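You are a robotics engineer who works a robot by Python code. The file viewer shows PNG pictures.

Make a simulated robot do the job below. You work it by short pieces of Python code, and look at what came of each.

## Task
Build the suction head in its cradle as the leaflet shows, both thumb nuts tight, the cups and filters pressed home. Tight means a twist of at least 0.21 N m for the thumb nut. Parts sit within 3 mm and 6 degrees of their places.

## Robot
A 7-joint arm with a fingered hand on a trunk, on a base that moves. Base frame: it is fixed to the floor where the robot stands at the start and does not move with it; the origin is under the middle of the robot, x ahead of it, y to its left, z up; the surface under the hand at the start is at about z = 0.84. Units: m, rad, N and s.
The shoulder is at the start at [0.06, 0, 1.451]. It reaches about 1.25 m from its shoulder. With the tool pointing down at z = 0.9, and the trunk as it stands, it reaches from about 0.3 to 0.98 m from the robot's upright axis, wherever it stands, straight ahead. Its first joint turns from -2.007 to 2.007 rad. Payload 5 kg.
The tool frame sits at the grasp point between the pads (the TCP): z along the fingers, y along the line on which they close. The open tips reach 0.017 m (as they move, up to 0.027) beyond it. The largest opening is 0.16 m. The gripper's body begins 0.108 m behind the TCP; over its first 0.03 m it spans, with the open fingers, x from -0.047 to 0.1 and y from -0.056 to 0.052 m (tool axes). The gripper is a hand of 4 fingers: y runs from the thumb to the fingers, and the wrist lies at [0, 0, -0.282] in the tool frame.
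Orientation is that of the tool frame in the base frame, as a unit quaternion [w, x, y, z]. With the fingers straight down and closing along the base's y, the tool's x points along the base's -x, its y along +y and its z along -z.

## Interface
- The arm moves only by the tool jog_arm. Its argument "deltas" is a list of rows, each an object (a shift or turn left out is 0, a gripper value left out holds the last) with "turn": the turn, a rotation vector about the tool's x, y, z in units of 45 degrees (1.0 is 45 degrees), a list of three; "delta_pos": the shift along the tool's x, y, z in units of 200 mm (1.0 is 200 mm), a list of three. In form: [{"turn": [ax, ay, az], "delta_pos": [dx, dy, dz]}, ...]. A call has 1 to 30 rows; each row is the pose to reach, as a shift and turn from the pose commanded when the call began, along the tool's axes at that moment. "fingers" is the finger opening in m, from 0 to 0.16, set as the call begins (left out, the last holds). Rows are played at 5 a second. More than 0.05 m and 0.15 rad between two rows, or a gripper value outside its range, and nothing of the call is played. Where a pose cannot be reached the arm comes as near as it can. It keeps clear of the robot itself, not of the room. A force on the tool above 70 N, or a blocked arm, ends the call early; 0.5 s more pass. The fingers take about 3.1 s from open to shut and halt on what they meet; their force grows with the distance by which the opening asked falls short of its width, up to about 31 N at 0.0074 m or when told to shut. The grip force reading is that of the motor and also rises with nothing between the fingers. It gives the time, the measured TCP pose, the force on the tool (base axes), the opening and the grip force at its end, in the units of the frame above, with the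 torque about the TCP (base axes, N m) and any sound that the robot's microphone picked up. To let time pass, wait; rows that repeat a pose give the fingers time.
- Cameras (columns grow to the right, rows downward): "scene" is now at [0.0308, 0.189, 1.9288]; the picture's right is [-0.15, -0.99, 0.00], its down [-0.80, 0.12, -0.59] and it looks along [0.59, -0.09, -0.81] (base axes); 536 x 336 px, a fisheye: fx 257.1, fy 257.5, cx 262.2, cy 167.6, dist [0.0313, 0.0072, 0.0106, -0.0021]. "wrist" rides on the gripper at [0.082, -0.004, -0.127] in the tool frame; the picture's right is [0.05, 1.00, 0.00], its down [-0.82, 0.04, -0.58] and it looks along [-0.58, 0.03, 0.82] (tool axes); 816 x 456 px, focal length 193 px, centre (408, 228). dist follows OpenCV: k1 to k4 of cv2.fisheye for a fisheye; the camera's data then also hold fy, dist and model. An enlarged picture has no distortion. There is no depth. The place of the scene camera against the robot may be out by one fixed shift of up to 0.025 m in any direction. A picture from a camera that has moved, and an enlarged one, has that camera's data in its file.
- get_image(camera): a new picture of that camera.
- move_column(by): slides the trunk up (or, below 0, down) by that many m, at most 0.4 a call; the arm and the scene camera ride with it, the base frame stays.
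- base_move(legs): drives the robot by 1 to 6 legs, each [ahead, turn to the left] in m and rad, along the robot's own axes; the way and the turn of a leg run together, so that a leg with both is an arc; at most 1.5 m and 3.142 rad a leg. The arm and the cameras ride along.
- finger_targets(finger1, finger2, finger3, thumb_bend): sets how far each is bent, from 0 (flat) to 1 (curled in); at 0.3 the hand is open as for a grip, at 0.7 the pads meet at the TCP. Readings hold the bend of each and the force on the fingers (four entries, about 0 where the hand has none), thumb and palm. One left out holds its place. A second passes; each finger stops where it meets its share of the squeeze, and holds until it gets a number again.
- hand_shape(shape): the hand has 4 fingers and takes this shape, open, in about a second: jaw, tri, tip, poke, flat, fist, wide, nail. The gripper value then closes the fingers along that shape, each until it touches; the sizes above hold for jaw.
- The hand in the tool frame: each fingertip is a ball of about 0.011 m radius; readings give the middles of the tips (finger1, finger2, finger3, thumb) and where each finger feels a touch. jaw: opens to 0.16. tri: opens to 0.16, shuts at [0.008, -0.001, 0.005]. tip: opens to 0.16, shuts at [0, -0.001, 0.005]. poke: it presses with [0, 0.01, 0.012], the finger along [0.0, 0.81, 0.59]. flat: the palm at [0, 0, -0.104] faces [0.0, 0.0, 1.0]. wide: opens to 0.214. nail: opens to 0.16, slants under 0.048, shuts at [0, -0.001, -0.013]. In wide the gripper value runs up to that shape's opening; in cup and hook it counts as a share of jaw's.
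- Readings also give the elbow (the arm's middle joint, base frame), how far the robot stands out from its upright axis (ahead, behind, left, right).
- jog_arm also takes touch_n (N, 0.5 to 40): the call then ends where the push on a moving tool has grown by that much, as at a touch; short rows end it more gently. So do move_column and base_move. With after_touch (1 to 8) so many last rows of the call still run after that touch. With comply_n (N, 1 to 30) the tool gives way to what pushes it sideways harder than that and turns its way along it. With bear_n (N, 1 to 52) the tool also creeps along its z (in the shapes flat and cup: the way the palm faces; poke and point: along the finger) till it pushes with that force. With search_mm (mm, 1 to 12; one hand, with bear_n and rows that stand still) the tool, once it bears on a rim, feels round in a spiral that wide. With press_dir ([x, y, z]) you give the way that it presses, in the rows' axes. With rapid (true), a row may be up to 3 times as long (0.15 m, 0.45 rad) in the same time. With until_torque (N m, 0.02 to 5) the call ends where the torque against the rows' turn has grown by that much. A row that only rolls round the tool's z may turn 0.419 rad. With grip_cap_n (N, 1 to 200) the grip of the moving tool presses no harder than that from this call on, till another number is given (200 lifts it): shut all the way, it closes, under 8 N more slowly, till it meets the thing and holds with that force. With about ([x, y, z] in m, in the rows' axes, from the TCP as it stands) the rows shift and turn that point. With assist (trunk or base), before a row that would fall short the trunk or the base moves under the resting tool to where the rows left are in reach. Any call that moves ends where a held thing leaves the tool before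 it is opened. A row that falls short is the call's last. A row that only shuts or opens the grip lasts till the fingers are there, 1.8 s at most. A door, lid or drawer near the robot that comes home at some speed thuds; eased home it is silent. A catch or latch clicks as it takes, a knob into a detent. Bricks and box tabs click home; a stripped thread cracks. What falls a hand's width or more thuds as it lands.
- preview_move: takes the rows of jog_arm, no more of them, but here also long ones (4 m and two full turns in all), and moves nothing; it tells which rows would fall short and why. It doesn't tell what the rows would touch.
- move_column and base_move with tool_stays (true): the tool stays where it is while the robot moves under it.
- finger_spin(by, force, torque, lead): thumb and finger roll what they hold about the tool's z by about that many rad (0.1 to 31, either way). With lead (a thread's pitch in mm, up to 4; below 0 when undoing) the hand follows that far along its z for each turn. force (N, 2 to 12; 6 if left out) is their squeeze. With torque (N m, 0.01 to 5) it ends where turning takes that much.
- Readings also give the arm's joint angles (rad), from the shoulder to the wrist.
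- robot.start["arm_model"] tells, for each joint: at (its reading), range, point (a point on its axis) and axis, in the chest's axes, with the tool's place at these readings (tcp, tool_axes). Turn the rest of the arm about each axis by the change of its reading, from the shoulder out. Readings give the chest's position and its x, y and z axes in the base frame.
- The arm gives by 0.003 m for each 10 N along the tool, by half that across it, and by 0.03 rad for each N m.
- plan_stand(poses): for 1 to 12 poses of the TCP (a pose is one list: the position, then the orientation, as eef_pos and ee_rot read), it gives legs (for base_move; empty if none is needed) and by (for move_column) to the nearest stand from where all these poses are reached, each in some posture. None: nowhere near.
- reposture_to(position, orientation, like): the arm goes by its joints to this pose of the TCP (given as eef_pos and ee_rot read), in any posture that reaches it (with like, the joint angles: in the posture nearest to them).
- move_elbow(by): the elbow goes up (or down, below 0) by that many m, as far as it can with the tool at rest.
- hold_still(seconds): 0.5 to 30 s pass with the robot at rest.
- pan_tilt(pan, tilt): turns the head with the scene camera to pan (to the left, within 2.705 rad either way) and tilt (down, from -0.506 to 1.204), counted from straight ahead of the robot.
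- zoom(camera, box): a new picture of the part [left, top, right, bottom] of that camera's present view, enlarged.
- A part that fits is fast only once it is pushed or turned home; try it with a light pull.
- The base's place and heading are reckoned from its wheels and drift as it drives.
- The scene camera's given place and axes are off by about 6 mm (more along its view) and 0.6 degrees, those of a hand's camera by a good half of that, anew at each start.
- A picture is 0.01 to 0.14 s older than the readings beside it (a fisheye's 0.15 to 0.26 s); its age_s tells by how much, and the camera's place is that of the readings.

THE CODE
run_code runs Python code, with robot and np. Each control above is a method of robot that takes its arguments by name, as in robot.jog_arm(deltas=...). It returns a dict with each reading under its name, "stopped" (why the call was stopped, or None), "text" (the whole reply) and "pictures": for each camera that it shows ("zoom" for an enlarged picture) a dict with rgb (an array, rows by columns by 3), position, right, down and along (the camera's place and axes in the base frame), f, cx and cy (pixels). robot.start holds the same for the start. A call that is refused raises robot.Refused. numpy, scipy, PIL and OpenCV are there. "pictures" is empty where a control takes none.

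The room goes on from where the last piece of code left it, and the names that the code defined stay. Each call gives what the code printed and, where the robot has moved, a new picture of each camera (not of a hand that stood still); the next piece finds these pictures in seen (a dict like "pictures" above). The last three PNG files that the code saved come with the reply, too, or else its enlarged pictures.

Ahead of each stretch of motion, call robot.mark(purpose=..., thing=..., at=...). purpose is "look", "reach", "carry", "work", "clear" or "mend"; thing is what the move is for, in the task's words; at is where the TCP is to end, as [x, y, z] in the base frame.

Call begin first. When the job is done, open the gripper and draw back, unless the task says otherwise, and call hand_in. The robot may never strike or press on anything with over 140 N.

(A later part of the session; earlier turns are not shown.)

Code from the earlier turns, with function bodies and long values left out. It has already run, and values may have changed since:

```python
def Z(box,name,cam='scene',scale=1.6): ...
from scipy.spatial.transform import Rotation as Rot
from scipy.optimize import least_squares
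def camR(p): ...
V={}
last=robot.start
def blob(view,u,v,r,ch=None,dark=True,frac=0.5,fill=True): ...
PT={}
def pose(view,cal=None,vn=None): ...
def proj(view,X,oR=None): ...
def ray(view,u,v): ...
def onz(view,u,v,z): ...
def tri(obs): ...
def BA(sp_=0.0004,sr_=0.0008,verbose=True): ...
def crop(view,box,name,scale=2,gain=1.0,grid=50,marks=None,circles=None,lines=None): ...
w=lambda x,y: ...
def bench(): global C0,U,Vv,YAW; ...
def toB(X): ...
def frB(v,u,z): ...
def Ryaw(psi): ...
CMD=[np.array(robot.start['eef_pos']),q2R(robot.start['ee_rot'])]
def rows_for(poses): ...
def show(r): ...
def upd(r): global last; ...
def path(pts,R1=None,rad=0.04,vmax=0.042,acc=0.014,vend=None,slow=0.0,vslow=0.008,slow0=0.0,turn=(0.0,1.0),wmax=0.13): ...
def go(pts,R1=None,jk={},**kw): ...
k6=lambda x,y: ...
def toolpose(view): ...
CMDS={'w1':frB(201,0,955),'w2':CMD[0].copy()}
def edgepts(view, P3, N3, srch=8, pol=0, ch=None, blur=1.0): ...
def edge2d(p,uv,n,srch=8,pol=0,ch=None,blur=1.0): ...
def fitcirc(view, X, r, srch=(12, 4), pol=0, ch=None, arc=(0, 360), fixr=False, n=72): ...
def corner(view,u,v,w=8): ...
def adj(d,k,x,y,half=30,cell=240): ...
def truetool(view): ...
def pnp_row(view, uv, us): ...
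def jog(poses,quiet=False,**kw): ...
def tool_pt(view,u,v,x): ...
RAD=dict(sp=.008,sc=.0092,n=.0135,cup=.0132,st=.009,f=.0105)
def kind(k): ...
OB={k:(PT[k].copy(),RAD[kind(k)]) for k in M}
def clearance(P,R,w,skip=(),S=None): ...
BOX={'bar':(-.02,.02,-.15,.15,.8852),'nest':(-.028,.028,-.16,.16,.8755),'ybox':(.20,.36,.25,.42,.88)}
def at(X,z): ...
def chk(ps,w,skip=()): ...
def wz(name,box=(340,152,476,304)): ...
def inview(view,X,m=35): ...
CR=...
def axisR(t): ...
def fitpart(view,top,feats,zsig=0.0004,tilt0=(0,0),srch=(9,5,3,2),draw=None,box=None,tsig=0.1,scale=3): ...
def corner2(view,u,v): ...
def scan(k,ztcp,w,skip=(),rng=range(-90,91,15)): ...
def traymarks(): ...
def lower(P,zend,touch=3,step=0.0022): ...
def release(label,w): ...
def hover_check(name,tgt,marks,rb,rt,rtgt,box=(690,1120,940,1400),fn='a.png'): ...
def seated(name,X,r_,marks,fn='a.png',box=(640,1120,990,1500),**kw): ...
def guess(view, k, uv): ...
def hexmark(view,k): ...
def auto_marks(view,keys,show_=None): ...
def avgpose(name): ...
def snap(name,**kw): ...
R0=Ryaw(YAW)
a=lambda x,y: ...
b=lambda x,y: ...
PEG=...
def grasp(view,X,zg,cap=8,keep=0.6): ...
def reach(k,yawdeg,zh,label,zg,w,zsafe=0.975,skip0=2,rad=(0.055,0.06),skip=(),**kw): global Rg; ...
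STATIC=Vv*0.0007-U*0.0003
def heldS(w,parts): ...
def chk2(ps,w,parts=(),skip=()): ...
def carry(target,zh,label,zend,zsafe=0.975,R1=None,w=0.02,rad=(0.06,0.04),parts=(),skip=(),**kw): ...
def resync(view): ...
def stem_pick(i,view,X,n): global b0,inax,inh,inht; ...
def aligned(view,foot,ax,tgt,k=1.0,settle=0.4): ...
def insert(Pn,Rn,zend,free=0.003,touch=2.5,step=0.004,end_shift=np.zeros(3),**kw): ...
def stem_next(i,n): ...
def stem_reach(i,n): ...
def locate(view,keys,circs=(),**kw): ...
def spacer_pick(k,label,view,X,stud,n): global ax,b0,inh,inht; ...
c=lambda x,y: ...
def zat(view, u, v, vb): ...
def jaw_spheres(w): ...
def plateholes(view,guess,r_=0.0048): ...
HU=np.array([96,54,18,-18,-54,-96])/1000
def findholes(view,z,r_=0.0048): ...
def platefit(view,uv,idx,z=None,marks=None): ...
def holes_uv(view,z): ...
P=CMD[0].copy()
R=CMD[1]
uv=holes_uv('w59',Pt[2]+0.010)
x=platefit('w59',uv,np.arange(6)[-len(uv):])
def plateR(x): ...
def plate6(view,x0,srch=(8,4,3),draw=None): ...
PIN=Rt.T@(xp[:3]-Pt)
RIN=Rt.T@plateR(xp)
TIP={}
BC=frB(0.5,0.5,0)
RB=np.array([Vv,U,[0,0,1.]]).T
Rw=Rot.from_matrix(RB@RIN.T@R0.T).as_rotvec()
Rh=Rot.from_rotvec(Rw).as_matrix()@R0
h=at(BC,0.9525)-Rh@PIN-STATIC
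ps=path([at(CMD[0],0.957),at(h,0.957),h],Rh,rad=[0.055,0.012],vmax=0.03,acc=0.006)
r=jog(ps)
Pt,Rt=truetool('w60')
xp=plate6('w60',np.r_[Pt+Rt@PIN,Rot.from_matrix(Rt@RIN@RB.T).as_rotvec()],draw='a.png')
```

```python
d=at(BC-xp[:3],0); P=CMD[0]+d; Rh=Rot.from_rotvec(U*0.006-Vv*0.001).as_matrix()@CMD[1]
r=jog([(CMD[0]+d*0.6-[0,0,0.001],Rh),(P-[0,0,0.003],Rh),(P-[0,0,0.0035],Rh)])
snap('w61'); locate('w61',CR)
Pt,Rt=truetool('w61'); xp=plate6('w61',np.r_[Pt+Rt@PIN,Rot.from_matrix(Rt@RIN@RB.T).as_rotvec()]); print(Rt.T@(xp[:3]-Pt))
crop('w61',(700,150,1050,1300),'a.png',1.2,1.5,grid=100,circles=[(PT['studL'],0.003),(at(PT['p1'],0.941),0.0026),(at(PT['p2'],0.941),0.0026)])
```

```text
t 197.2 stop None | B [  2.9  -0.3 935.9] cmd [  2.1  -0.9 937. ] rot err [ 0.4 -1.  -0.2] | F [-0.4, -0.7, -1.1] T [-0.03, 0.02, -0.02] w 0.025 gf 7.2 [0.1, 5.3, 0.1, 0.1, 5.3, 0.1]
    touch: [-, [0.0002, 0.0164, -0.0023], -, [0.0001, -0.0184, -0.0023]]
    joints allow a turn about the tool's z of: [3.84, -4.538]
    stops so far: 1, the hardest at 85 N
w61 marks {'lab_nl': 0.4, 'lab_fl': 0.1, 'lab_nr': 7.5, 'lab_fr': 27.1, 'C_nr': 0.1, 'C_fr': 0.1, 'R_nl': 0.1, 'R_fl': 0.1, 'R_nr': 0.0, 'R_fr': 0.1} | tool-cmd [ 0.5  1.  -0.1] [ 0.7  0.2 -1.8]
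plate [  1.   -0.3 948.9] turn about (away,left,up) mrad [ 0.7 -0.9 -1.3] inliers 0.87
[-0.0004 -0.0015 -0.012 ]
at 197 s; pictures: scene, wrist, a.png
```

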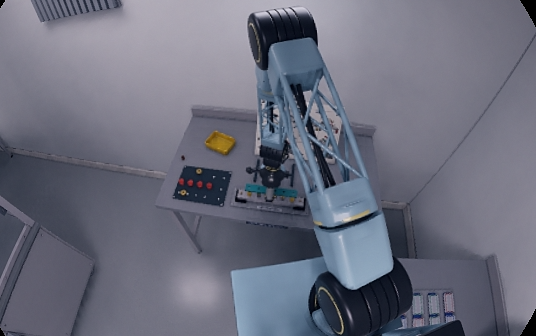

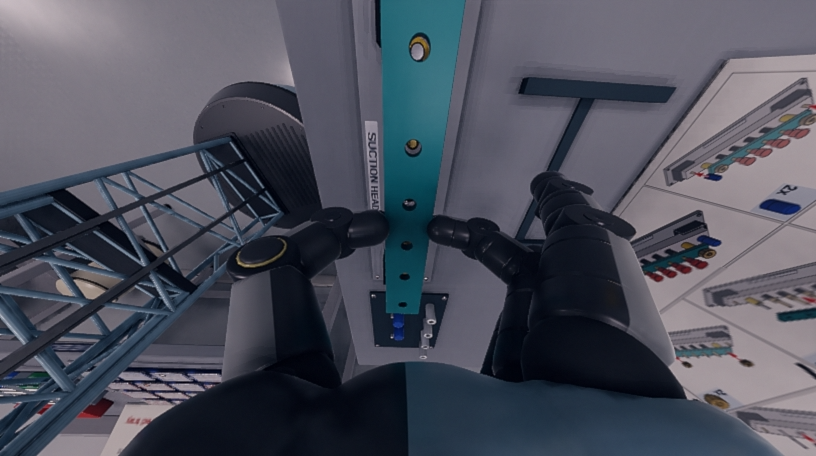

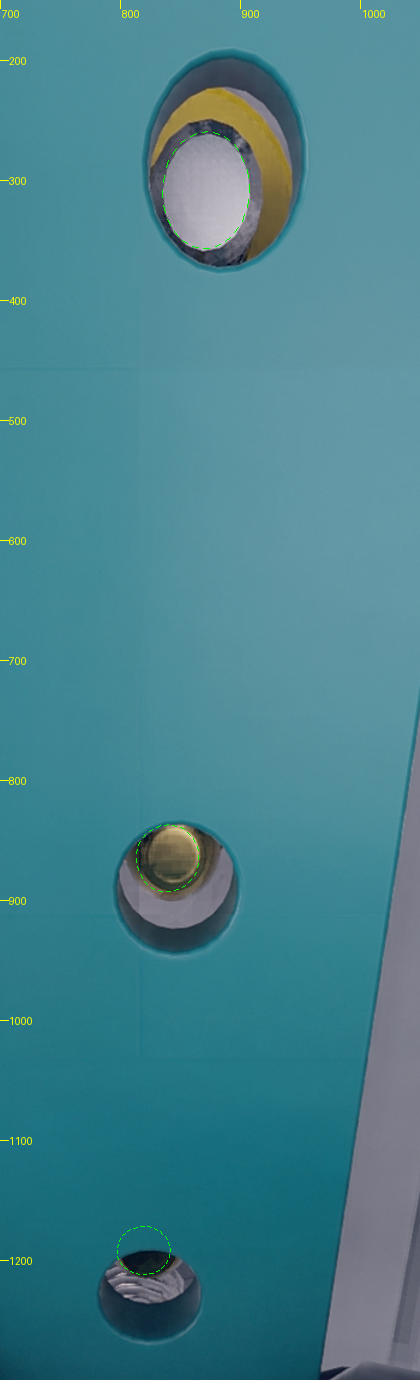

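```python
STATIC=Vv*0.0004+U*0.0011
d=at(BC-xp[:3],0); P=CMD[0]+d; Rh=Rot.from_rotvec([0,0,0.001]).as_matrix()@CMD[1]
zs=[0.937,0.9365,0.935,0.933,0.931,0.929,0.927,0.924,0.920,0.916,0.912,0.9095,0.908,0.907]
r=jog([(at(P,z),Rh) for z in zs],touch_n=2.5); print(r['fingertips'])
snap('w62'); locate('w62',CR)
Pt,Rt=truetool('w62'); xp=plate6('w62',np.r_[Pt+Rt@PIN,Rot.from_matrix(Rt@RIN@RB.T).as_rotvec()],draw='a.png'); print(Rt.T@(xp[:3]-Pt))
Z([232,172,312,222],'b.png',scale=2)
```

```text
t 200.6 stop stopped in row 14: the force on the tool changed by as much as was asked; the commanded pose now lies on the row's line, as far along as the tool got | B [  1.5  -0.1 907.9] cmd [  1.6  -0.1 907.9] rot err [ 0.4 -1.  -1.2] | F [1.0, 0.0, 0.0] T [-0.02, -0.03, 0.02] w 0.025 gf 6.8 [0.0, 6.1, 0.0, 0.0, 6.0, 0.0]
    touch: [-, [0.0006, 0.0163, -0.0012], -, [-0.0004, -0.0181, -0.002]]
    joints allow a turn about the tool's z of: [3.84, -4.712]
    stops so far: 1, the hardest at 85 N
    stopped in row 14: the force on the tool changed by as much as was asked; the commanded pose now lies on the row's line, as far along as the tool got
[[0.0306, 0.0952, 0.0059], [0.0004, 0.0225, -0.0125], [-0.0302, 0.1079, -0.0022], [0.0003, -0.0273, -0.0144]]
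w62 marks {'lab_nl': 0.1, 'lab_fl': 0.1, 'lab_nr': 11.6, 'lab_fr': 7.8, 'C_nr': 0.2, 'C_fr': 0.1, 'R_nl': 0.1, 'R_fl': 0.1} | tool-cmd [0.3 0.9 0.6] [-0.4 -0.2 -2.3]
plate [  0.4   0.4 920.5] turn about (away,left,up) mrad [-3.6 -5.  -0.9] inliers 0.65
[-0.0004 -0.0014 -0.012 ]
at 201 s; pictures: scene, wrist, a.png, b.png
```

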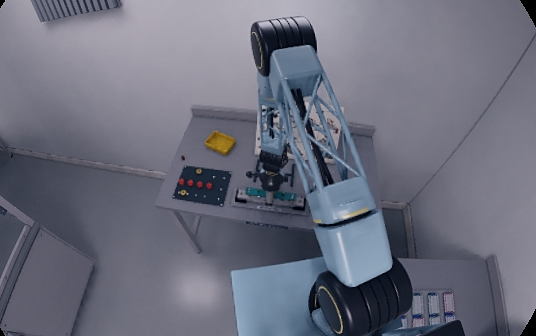

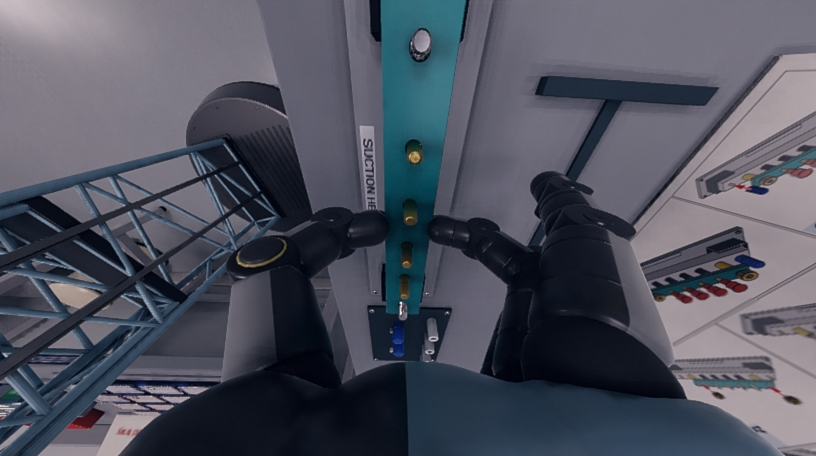

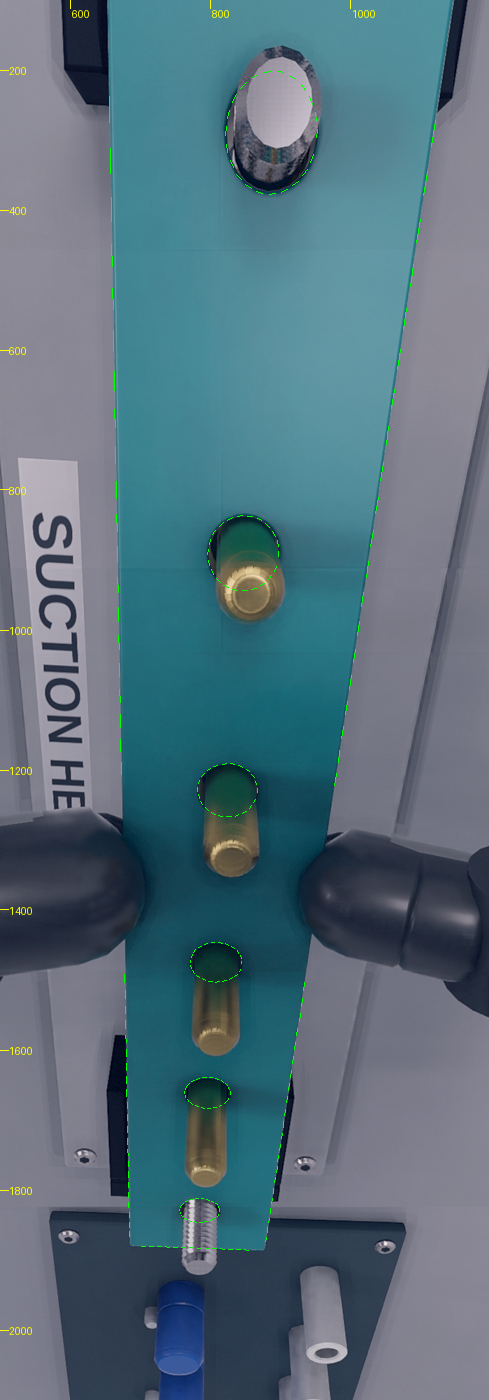

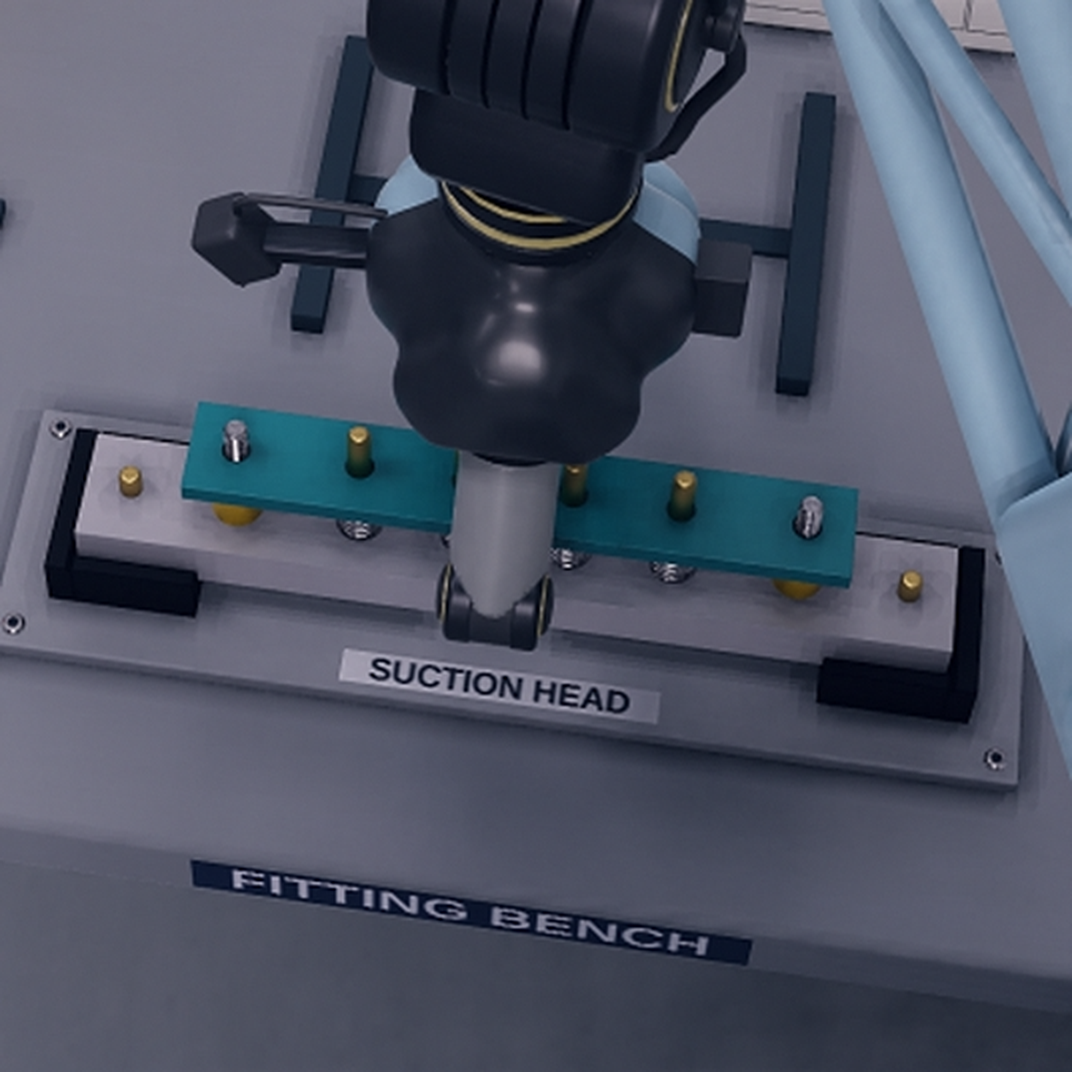

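```python
resync('w62')
robot.mark(purpose='clear',thing='plate',at=CMD[0].tolist())
r=robot.hand_shape(shape='tip'); upd(r); show(r)
snap('w63'); locate('w63',CR)
xp=plate6('w63',xp)
DZ=0.0038
def hand_spheres(w):
    S=[]
    def cap(a,b,ra,rb,n=7):
        for t in np.linspace(0,1,n): S.append(np.r_[np.array(a)*(1-t)+np.array(b)*t-[0,0,DZ],ra*(1-t)+rb*t])
    for ww in (w,w-0.012):
        y=ww/2+0.0095; cap([0,y,.008],[0,y+.019,-.017],.011,.0145); cap([0,y+.019,-.017],[0,y+.033,-.055],.0145,.018)
        y=-(ww/2+0.0135); cap([0,y,.006],[0,y-.011,-.022],.0125,.016); cap([0,y-.011,-.022],[0,y-.033,-.056],.016,.02)
    for x in(.03,-.03):
        cap([x,.124,-.014],[x,.075,-.07],.011,.016); cap([x,.110,-.003],[x,.075,-.07],.011,.016)
    return np.array(S)
BOX['plate']=(-.0165,.0175,-.1115,.1125,0.9203)
scan('n2',0.8655,0.04,rng=range(-90,91,10)); scan('n1',0.8655,0.04,['n2'],rng=range(-90,91,10))
crop('w41',(600,400,1100,900),'a.png',2,1.4,grid=50,circles=[(PT['n2'],0.013),(PT['n2'],0.0045)])
crop('w0',(2650,1280,2900,1460),'b.png',4,1.6,grid=50,circles=[(PT['n1'],0.0135),(PT['n1']-[0,0,0.010],0.0135),(at(PT['n1'],0.8497),0.008)])
crop('w44',(740,1260,900,1460),'c.png',5,1.3,grid=20,marks=[PT['studR']+U*0.004-[0,0,d] for d in(0.002,0.007,0.012,0.017)])
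```

```text
resync z 0.4
t 201.5 stop None | B [  1.5  -0.2 907.8] cmd [  1.6  -0.1 908.3] rot err [ 0.4 -1.  -1.2] | F [0.0, 0.6, 0.1] T [-0.02, -0.01, 0.03] w 0.1578 gf 0.1 [0.0, 0.1, 0.1, 0.0, 0.1, 0.0]
    stops so far: 1, the hardest at 85 N
w63 marks {'lab_nl': 0.1, 'lab_fl': 0.2, 'lab_nr': 0.3, 'lab_fr': 0.1, 'C_nr': 0.1, 'C_fr': 0.0, 'R_nl': 0.0, 'R_fl': 0.1} | tool-cmd [0.3 0.8 0.2] [-0.1 -0.5 -2.5]
plate [  1.    0.3 920.6] turn about (away,left,up) mrad [-3.2 -2.  -3.6] inliers 0.61
n2 [(-90, '18.7', 'peg6'), (-80, '13.0', 'peg6'), (-70, '21.6', 'peg6'), (-60, '33.3', 'cup4'), (-50, '26.4', 'cup3'), (-40, '20.0', 'cup3'), (-30, '14.9', 'cup3'), (-20, '11.8', 'cup3'), (-10, '11.1', 'cup3'), (0, '13.0', 'cup3'), (10, '15.4', 'cup2'), (20, '13.8', 'cup2'), (30, '14.8', 'rusty'), (40, '5.5', 'rusty'), (50, '9.3', 'rusty'), (60, '12.1', 'rusty'), (70, '5.4', 'rusty'), (80, '11.9', 'rusty'), (90, '28.4', 'rusty')]
n1 [(-90, '-5.2', 'peg3'), (-80, '-8.2', 'cup1'), (-70, '-4.4', 'peg3'), (-60, '-3.7', 'cup1'), (-50, '-8.3', 'cup1'), (-40, '-6.0', 'cup3'), (-30, '-9.7', 'cup3'), (-20, '-10.7', 'cup3'), (-10, '-8.1', 'cup3'), (0, '-2.5', 'cup3'), (10, '-6.1', 'cup4'), (20, '-9.3', 'cup4'), (30, '-9.4', 'cup4'), (40, '-6.7', 'cup4'), (50, '-0.5', 'cup4'), (60, '-1.6', 'peg4'), (70, '-4.4', 'peg4'), (80, '-5.3', 'peg4'), (90, '-5.3', 'peg4')]
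at 202 s; pictures: scene, wrist, a.png, b.png, c.png
```

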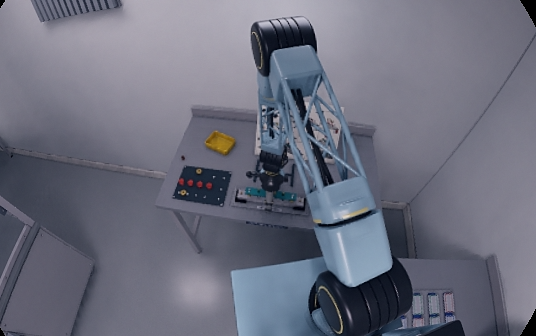

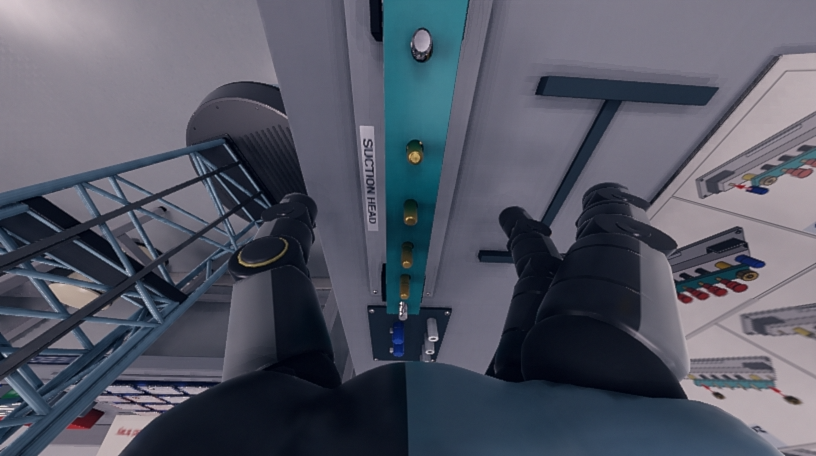

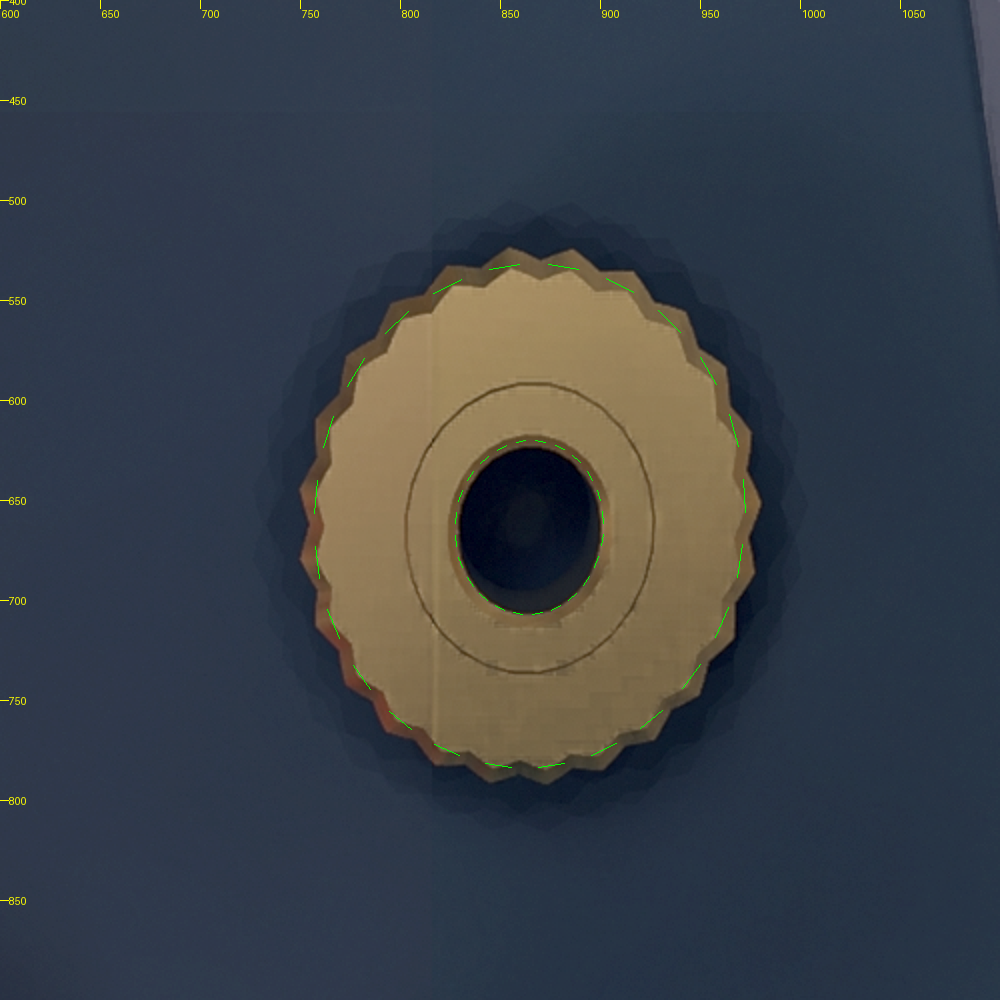

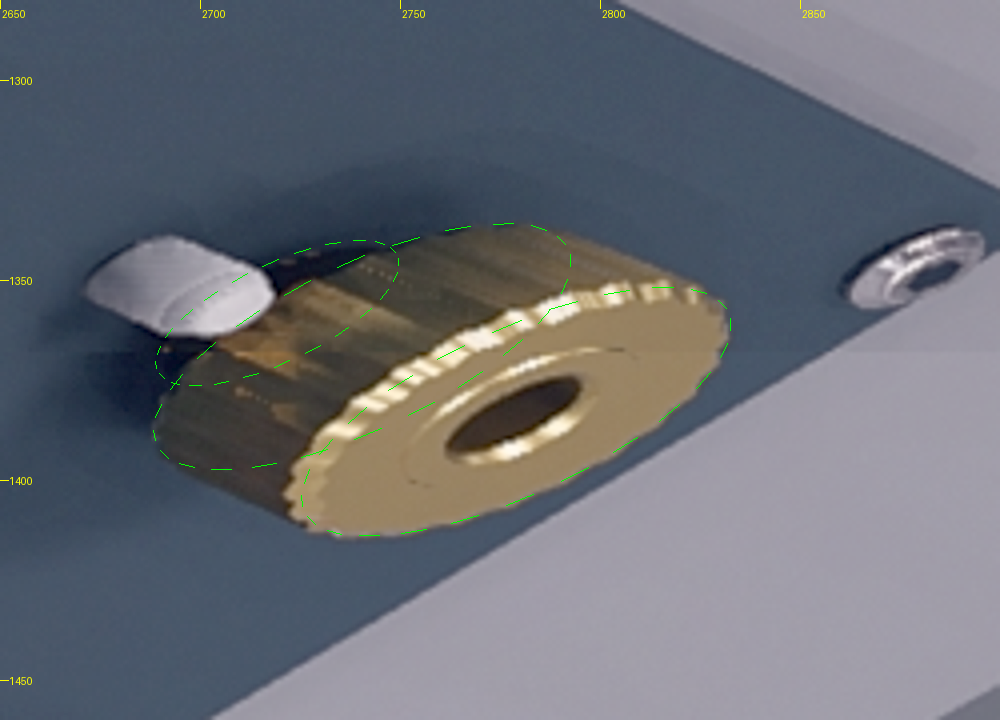

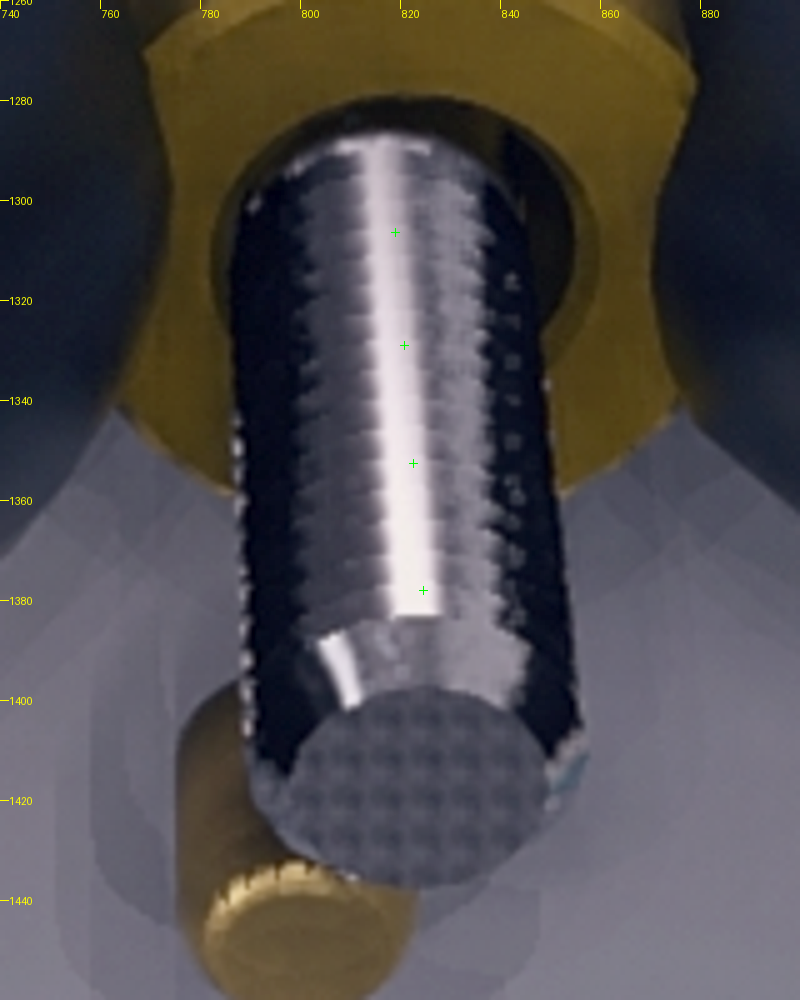

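```python
def toolray(view,u,v):
    Pt,Rt=truetool(view); o,d=ray(view,u,v); return Rt.T@(o-Pt),Rt.T@d
rs=[toolray('w51',x/0.8,300+y/0.8) for x,y in((1103,607),(1030,818))]
A=np.zeros((3,3));b=np.zeros(3)
for (o,d),dx in zip(rs,(0.03,0)):
    Mx=np.eye(3)-np.outer(d,d); A+=Mx; b+=Mx@(o-[dx,0,0])
print('DIP disc',np.linalg.solve(A,b)*1000)
def tool_pt(view,u,v,x):
    o,d=toolray(view,u,v); return np.round(1000*(o+d*(x-o[0])/d[0]),1)
X,e=tri({'s0':(1131,477),'w0':(1760,1104)}); Pt,Rt=truetool('w0'); print('f1 DIP',Rt.T@(X-Pt)*1000,e)
# tip shape, opening 0.032, picture w11: disc middles and rims
for nm,q,x in(('f2 dip',(1228,1311),.0115),('f2 rim',(1136,1305),.011),('th ip',(479,1282),.0135),('th rim',(600,1280),.013),('th rim2',(358,1305),.013),('f2 tip',(946,1310),0),('th tip',(707,1290),0)): print(nm,tool_pt('w11',*q,x))
print(V['w11']['tips'])
crop('w11',(300,1120,1400,1600),'a.png',1.3,2.0,grid=50)
```

```text
DIP disc [ 13.0248  49.9132 -19.5345]
f1 DIP [ 41.2919  85.7758 -22.9998] [np.float64(1.68), np.float64(0.5)]
f2 dip [ 11.5  44.9 -15.1]
f2 rim [ 11.   34.7 -14. ]
th ip [ 13.5 -38.7 -19.9]
th rim [ 13.  -26.1 -17.4]
th rim2 [ 13.  -50.1 -24.8]
f2 tip [ 0.  15.3  0.7]
th tip [  0.  -16.    2.9]
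[[ 0.0302  0.1243 -0.0148]
 [ 0.0004  0.0257  0.0061]
 [-0.03    0.1243 -0.0152]
 [ 0.0007 -0.0288  0.0042]]
at 202 s; pictures: a.png
```

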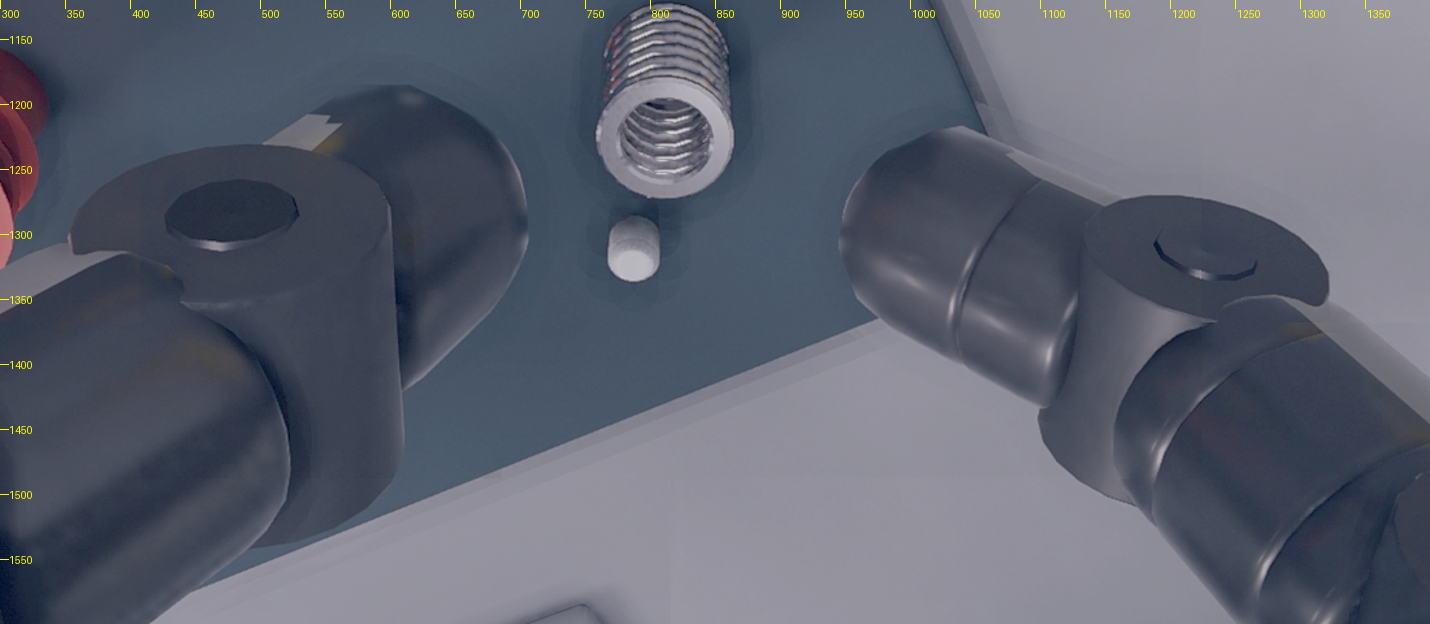

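```python
def hand_spheres(w):
    S=[]
    def cap(a,b,ra,rb,n=7):
        for t in np.linspace(0,1,n): S.append(np.r_[np.array(a)*(1-t)+np.array(b)*t,ra*(1-t)+rb*t])
    for ww in (w,w-0.010):
        y=ww/2+0.010; cap([0,y,.004],[0,y+.019,-.017],.011,.0125); cap([0,y+.019,-.017],[0,y+.033,-.055],.0125,.017)
        y=-(ww/2+0.013); cap([0,y,.002],[0,y-.010,-.020],.0125,.015); cap([0,y-.010,-.020],[0,y-.033,-.056],.015,.02)
    for x in(.03,-.03):
        cap([x,.124,-.016],[x,.075,-.07],.011,.016); cap([x,.110,-.005],[x,.075,-.07],.011,.016)
    return np.array(S)
RAD['n']=0.014
for k in('n1','n2'): OB[k]=(PT[k],0.014)
for i,x in enumerate(PEG): OB['peg%d'%i]=(x,0.0033)
scan('n1',0.866,0.035,['n2'],rng=list(range(-6,10,2))+list(range(46,64,2)))
reach('n2',20,0.892,'thumb nut 1',0.866,0.04,zsafe=0.975,rad=(0.04,0.06))
snap('w64'); locate('w64',CR,traymarks())
X,rr,q=fitcirc('w64',PT['n2'],0.0076,srch=(8,3)); print(toB(X),toB(PT['n2']),rr,q)
crop('w64',(400,800,1300,1600),'a.png',1.2,1.4,grid=100,circles=[(X,0.0076),(X,0.014),(X-[0,0,0.010],0.014),(X-[0,0,0.015],0.0075)])
```

```text
n1 [(-6, '-4.7', 'cup3'), (-4, '-3.6', 'cup3'), (-2, '-2.4', 'cup3'), (0, '-1.0', 'cup3'), (2, '0.3', 'cup4'), (4, '-1.1', 'cup4'), (6, '-2.4', 'cup4'), (8, '-3.6', 'cup4'), (46, '-1.9', 'cup4'), (48, '-0.5', 'cup4'), (50, '0.9', 'cup4'), (52, '2.0', 'peg4'), (54, '1.3', 'peg4'), (56, '0.7', 'peg4'), (58, '0.0', 'peg4'), (60, '-0.6', 'peg4'), (62, '-1.2', 'peg4')]
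16 rows, clearance (np.float64(15.1), 'n2', 13)
t 205.3 stop None | B [105.4 373.6 890. ] cmd [104.9 373.4 892. ] rot err [ 1.5 -4.2  2.1] | F [0.0, 0.6, -0.4] T [0.01, -0.02, 0.0] w 0.0404 gf 0.0 [0.1, 0.1, 0.0, 0.0, 0.0, 0.1]
    joints allow a turn about the tool's z of: [3.142, -3.84]
    stops so far: 1, the hardest at 85 N
w64 marks {'C_fl': 15.1, 'L_fr': 0.1, 'L_fl': 0.2, 'cup2': 0.1, 'cup3': 0.3, 'cup4': 0.9, 'n2': 1.8} | tool-cmd [0.4 2.  0.5] [ 2.7 -4.4  4.1]
[105.1 374.2 865.5] [105.3 374.5 865.5] 0.007491736984375659 0.6956521739130435
at 205 s; pictures: scene, wrist, a.png
```

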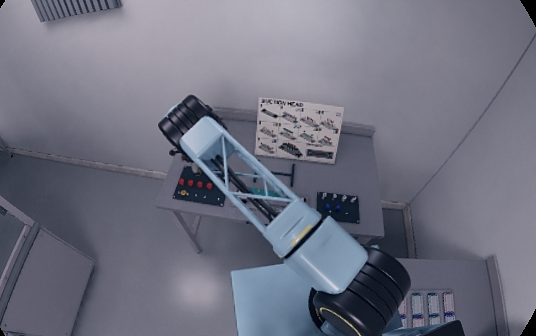

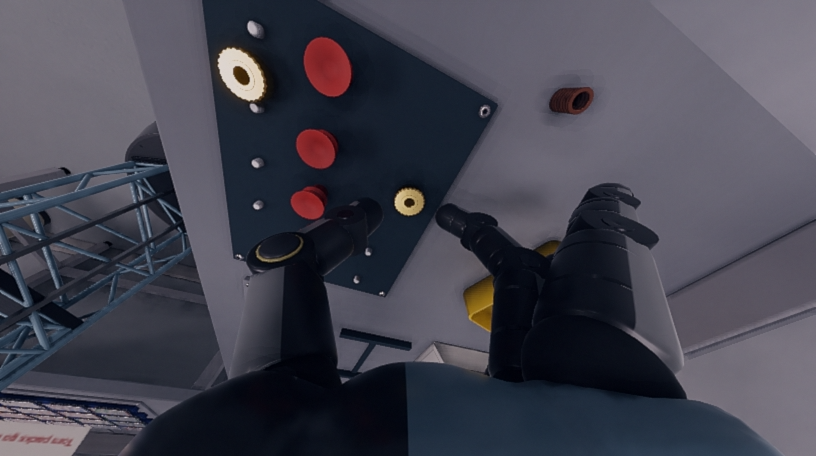

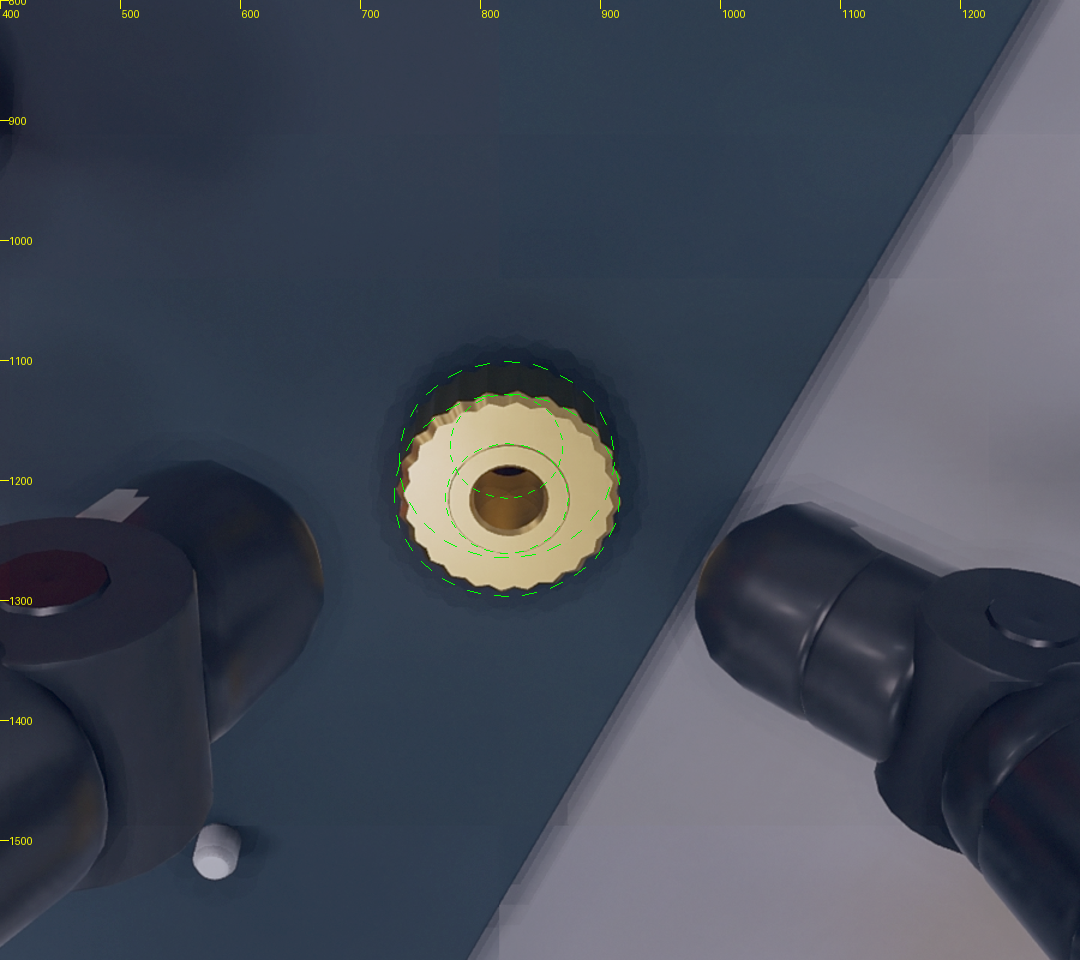

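```python
print(V['w64']['rgb'].shape)
crop('w64',(320,900,1320,1700),'a.png',1,1.3,grid=100,circles=[(X,0.014),(X,0.0045)])
print(OB); print(BOX); print(CR)
print(last['text'])
```

```text
(2280, 1632, 3)
{'n1': (array([0.6837, 0.4636, 0.8653]), 0.014), 'n2': (array([0.7989, 0.3867, 0.8655]), 0.014), 'cup1': (array([0.7001, 0.3348, 0.8776]), 0.0132), 'cup2': (array([0.7141, 0.3808, 0.8776]), 0.0132), 'cup3': (array([0.7281, 0.4267, 0.8777]), 0.0132), 'cup4': (array([0.7421, 0.4725, 0.8777]), 0.0132), 'f1': (array([ 0.5088, -0.193 ,  0.8799]), 0.0105), 'f2': (array([ 0.4962, -0.2399,  0.8804]), 0.0105), 'peg0': (array([0.6346, 0.2964, 0.8556]), 0.0033), 'peg1': (array([0.6541, 0.3613, 0.8556]), 0.0033), 'peg2': (array([0.6671, 0.4033, 0.8556]), 0.0033), 'peg3': (array([0.6799, 0.4453, 0.8556]), 0.0033), 'peg4': (array([0.6928, 0.4878, 0.8556]), 0.0033), 'peg5': (array([0.6844, 0.2812, 0.8556]), 0.0033), 'peg6': (array([0.7453, 0.2626, 0.8556]), 0.0033), 'peg7': (array([0.7606, 0.3123, 0.8556]), 0.0033), 'peg8': (array([ 0.4934, -0.2042,  0.8556]), 0.0033), 'peg9': (array([ 0.4701, -0.2808,  0.8556]), 0.0033), 'studL': (array([0.6175, 0.1514, 0.9352]), 0.004), 'nipL': (array([0.6286, 0.1877, 0.8952]), 0.004), 'studR': (array([ 0.5615, -0.0323,  0.9352]), 0.004), 'nipR': (array([ 0.5505, -0.0686,  0.8952]), 0.004), 'rusty': (array([0.9057, 0.4734, 0.867 ]), 0.008), 'yb0_0': (array([0.9818, 0.3498, 0.88  ]), 0.003), 'yb0_1': (array([0.9867, 0.346 , 0.88  ]), 0.003), 'yb0_2': (array([0.9916, 0.3421, 0.88  ]), 0.003), 'yb0_3': (array([0.9965, 0.3383, 0.88  ]), 0.003), 'yb0_4': (array([1.0014, 0.3345, 0.88  ]), 0.003), 'yb0_5': (array([1.0063, 0.3307, 0.88  ]), 0.003), 'yb0_6': (array([1.0112, 0.3269, 0.88  ]), 0.003), 'yb0_7': (array([1.0161, 0.3231, 0.88  ]), 0.003), 'yb0_8':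 (array([1.021 , 0.3193, 0.88  ]), 0.003), 'yb0_9': (array([1.0259, 0.3155, 0.88  ]), 0.003), 'yb0_10': (array([1.0308, 0.3117, 0.88  ]), 0.003), 'yb0_11': (array([1.0357, 0.3079, 0.88  ]), 0.003), 'yb0_12': (array([1.0406, 0.3041, 0.88  ]), 0.003), 'yb0_13': (array([1.0455, 0.3003, 0.88  ]), 0.003), 'yb0_14': (array([1.0504, 0.2965, 0.88  ]), 0.003), 'yb0_15': (array([1.0553, 0.2927, 0.88  ]), 0.003), 'yb1_0': (array([1.0553, 0.2927, 0.88  ]), 0.003), 'yb1_1': (array([1.0503, 0.2855, 0.88  ]), 0.003), 'yb1_2': (array([1.0452, 0.2782, 0.88  ]), 0.003), 'yb1_3': (array([1.0402, 0.271 , 0.88  ]), 0.003), 'yb1_4': (array([1.0351, 0.2637, 0.88  ]), 0.003), 'yb1_5': (array([1.03  , 0.2565, 0.88  ]), 0.003), 'yb1_6': (array([1.025 , 0.2493, 0.88  ]), 0.003), 'yb1_7': (array([1.0199, 0.242 , 0.88  ]), 0.003), 'yb1_8': (array([1.0149, 0.2348, 0.88  ]), 0.003), 'yb1_9': (array([1.0098, 0.2276, 0.88  ]), 0.003), 'yb1_10': (array([1.0048, 0.2203, 0.88  ]), 0.003), 'yb1_11': (array([0.9997, 0.2131, 0.88  ]), 0.003), 'yb1_12': (array([0.9947, 0.2058, 0.88  ]), 0.003), 'yb1_13': (array([0.9896, 0.1986, 0.88  ]), 0.003), 'yb1_14': (array([0.9846, 0.1914, 0.88  ]), 0.003), 'yb1_15': (array([0.9795, 0.1841, 0.88  ]), 0.003), 'yb2_0': (array([0.9795, 0.1841, 0.88  ]), 0.003), 'yb2_1': (array([0.9741, 0.188 , 0.88  ]), 0.003), 'yb2_2': (array([0.9686, 0.1919, 0.88  ]), 0.003), 'yb2_3': (array([0.9632, 0.1959, 0.88  ]), 0.003), 'yb2_4': (array([0.9577, 0.1998, 0.88  ]), 0.003), 'yb2_5': (array([0.9523, 0.2037, 0.88  ]), 0.003), 'yb2_6': (array([0.9468, 0.2076, 0.88  ]), 0.003), 'yb2_7': (array([0.9414, 0.2115, 0.88  ]), 0.003), 'yb2_8': (array([0.9359, 0.2154, 0.88  ]), 0.003), 'yb2_9': (array([0.9305, 0.2193, 0.88  ]), 0.003), 'yb2_10': (array([0.925 , 0.2232, 0.88  ]), 0.003), 'yb2_11': (array([0.9195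, 0.2271, 0.88  ]), 0.003), 'yb2_12': (array([0.9141, 0.231 , 0.88  ]), 0.003), 'yb2_13': (array([0.9086, 0.235 , 0.88  ]), 0.003), 'yb2_14': (array([0.9032, 0.2389, 0.88  ]), 0.003), 'yb2_15': (array([0.8977, 0.2428, 0.88  ]), 0.003), 'yb3_0': (array([0.8977, 0.2428, 0.88  ]), 0.003), 'yb3_1': (array([0.9033, 0.2499, 0.88  ]), 0.003), 'yb3_2': (array([0.909, 0.257, 0.88 ]), 0.003), 'yb3_3': (array([0.9146, 0.2642, 0.88  ]), 0.003), 'yb3_4': (array([0.9202, 0.2713, 0.88  ]), 0.003), 'yb3_5': (array([0.9258, 0.2784, 0.88  ]), 0.003), 'yb3_6': (array([0.9314, 0.2856, 0.88  ]), 0.003), 'yb3_7': (array([0.937 , 0.2927, 0.88  ]), 0.003), 'yb3_8': (array([0.9426, 0.2998, 0.88  ]), 0.003), 'yb3_9': (array([0.9482, 0.307 , 0.88  ]), 0.003), 'yb3_10': (array([0.9538, 0.3141, 0.88  ]), 0.003), 'yb3_11': (array([0.9594, 0.3212, 0.88  ]), 0.003), 'yb3_12': (array([0.965 , 0.3284, 0.88  ]), 0.003), 'yb3_13': (array([0.9706, 0.3355, 0.88  ]), 0.003), 'yb3_14': (array([0.9762, 0.3426, 0.88  ]), 0.003), 'yb3_15': (array([0.9818, 0.3498, 0.88  ]), 0.003), 'sp_p4': (array([0.5737, 0.0079, 0.9013]), 0.008), 'sp_p3': (array([0.5843, 0.0423, 0.9013]), 0.008), 'sp_p2': (array([0.5948, 0.0767, 0.9013]), 0.008), 'sp_p1': (array([0.6053, 0.1111, 0.9013]), 0.008), 'hold1': (array([ 0.5698, -0.1942,  0.882 ]), 0.0083), 'hold2': (array([ 0.5558, -0.2401,  0.882 ]), 0.0083), 'hold3': (array([ 0.5418, -0.2861,  0.882 ]), 0.0083), 'hold4': (array([ 0.5277, -0.332 ,  0.882 ]), 0.0083), 'stem_p1': (array([0.6053, 0.1111, 0.9405]), 0.004), 'col_p1': (array([0.6053, 0.1111, 0.9125]), 0.008), 'stem_p2': (array([0.5948, 0.0767, 0.9405]), 0.004), 'col_p2': (array([0.5948, 0.0767, 0.9125]), 0.008), 'stem_p3': (array([0.5843, 0.0423, 0.9405]), 0.004), 'col_p3': (array([0.5843, 0.0423, 0.9125]), 0.008), 'stem_p4':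 (array([0.5737, 0.0079, 0.9405]), 0.004), 'col_p4': (array([0.5737, 0.0079, 0.9125]), 0.008), 'spacerR': (array([ 0.5615, -0.0323,  0.9123]), 0.009), 'spacerL': (array([0.6175, 0.1514, 0.9123]), 0.009)}
{'bar': (-0.02, 0.02, -0.15, 0.15, 0.8852), 'nest': (-0.028, 0.028, -0.16, 0.16, 0.8755), 'plate': (-0.0165, 0.0175, -0.1115, 0.1125, 0.9203)}
['lab_nl', 'lab_fl', 'lab_nr', 'lab_fr', 'C_nr', 'C_fr', 'C_nl', 'C_fl', 'R_nl', 'R_fl', 'R_nr', 'R_fr', 'L_nr', 'L_fr', 'L_nl', 'L_fl']
t: 205.3
eef_pos: [0.7987, 0.3858, 0.89]
ee_rot: [0.001, 0.687, 0.726, 0.002]
contact_force: [0.0, 0.6, -0.4]
torque: [0.01, -0.02, 0.0]
gripper_width: 0.0404
gripper_force: 0.0
shape: tip
bend: [0.03, 0.6, 0.03, 0.6]
finger forces: [0.1, 0.1, 0.0, 0.0, 0.0, 0.1]
fingertips: [[0.0301, 0.122, -0.0119], [0.0007, 0.0304, 0.0059], [-0.0299, 0.1217, -0.0118], [0.0005, -0.0333, 0.0032]]
joint angles: [-0.642, 1.4, -0.321, 1.054, 0.475, 0.749, 0.173]
elbow: [0.4681, 0.2877, 1.4801]
joints allow a turn about the tool's z of: [3.142, -3.84]
trunk travel left (down, up): [-0.792, 0.198]
robot x, y, heading: [0.0029, -0.0007, -0.004]
stands out: [0.937, 0.31, 0.493, 0.35]
chest position: [-0.0004, -0.0001, 1.438]
chest axes: [[1.0, 0.0001, -0.0001], [-0.0001, 1.0, -0.0003], [0.0001, 0.0003, 1.0]]
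head pan, tilt: [-0.154, 0.935]
stops so far: 1, the hardest at 85 N
at 205 s; pictures: a.png
```

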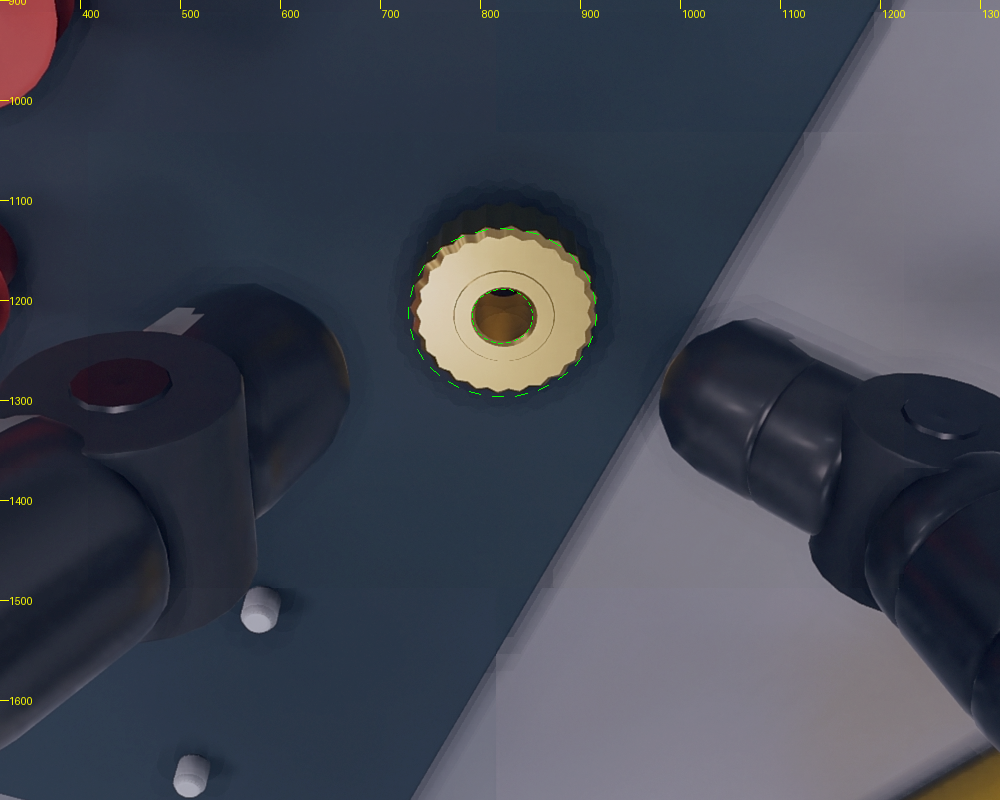

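```python
r=grasp('w64',X,0.8653)
print(r['text'])
```

```text
grasp shift [ 0.2 -0.8  0. ]
t 208.1 stop None | B [105.3 374.8 865.5] cmd [105.1 372.6 865.3] rot err [ 0.2 -5.7  2.1] | F [0.3, -1.3, -0.7] T [0.02, 0.0, -0.01] w 0.0238 gf 7.6 [0.0, 7.4, 0.0, 0.0, 7.4, 0.0]
    mean force: [-0.18, 0.0, 0.17]
    touch: [-, [0.0003, 0.014, 0.0061], -, [0.0013, -0.0145, 0.0042]]
    joints allow a turn about the tool's z of: [3.142, -3.84]
    stops so far: 1, the hardest at 85 N
t: 208.1
eef_pos: [0.799, 0.387, 0.8655]
ee_rot: [0.002, 0.687, 0.726, 0.002]
contact_force: [0.3, -1.3, -0.7]
mean force: [-0.18, 0.0, 0.17]
torque: [0.02, 0.0, -0.01]
gripper_width: 0.0238
gripper_force: 7.6
shape: tip
bend: [0.12, 0.64, 0.12, 0.64]
finger forces: [0.0, 7.4, 0.0, 0.0, 7.4, 0.0]
fingertips: [[0.0296, 0.112, -0.0039], [0.0004, 0.0224, 0.0054], [-0.0299, 0.1127, -0.0059], [0.0001, -0.0242, 0.0039]]
touch: [-, [0.0003, 0.014, 0.0061], -, [0.0013, -0.0145, 0.0042]]
joint angles: [-0.635, 1.445, -0.314, 1.016, 0.473, 0.738, 0.178]
elbow: [0.4712, 0.2879, 1.4609]
joints allow a turn about the tool's z of: [3.142, -3.84]
trunk travel left (down, up): [-0.792, 0.198]
robot x, y, heading: [0.0029, -0.0007, -0.004]
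stands out: [0.928, 0.31, 0.492, 0.35]
chest position: [-0.0004, -0.0001, 1.438]
chest axes: [[1.0, 0.0, -0.0001], [0.0, 1.0, -0.0003], [0.0001, 0.0003, 1.0]]
head pan, tilt: [-0.154, 0.935]
stops so far: 1, the hardest at 85 N
at 208 s; pictures: scene, wrist
```

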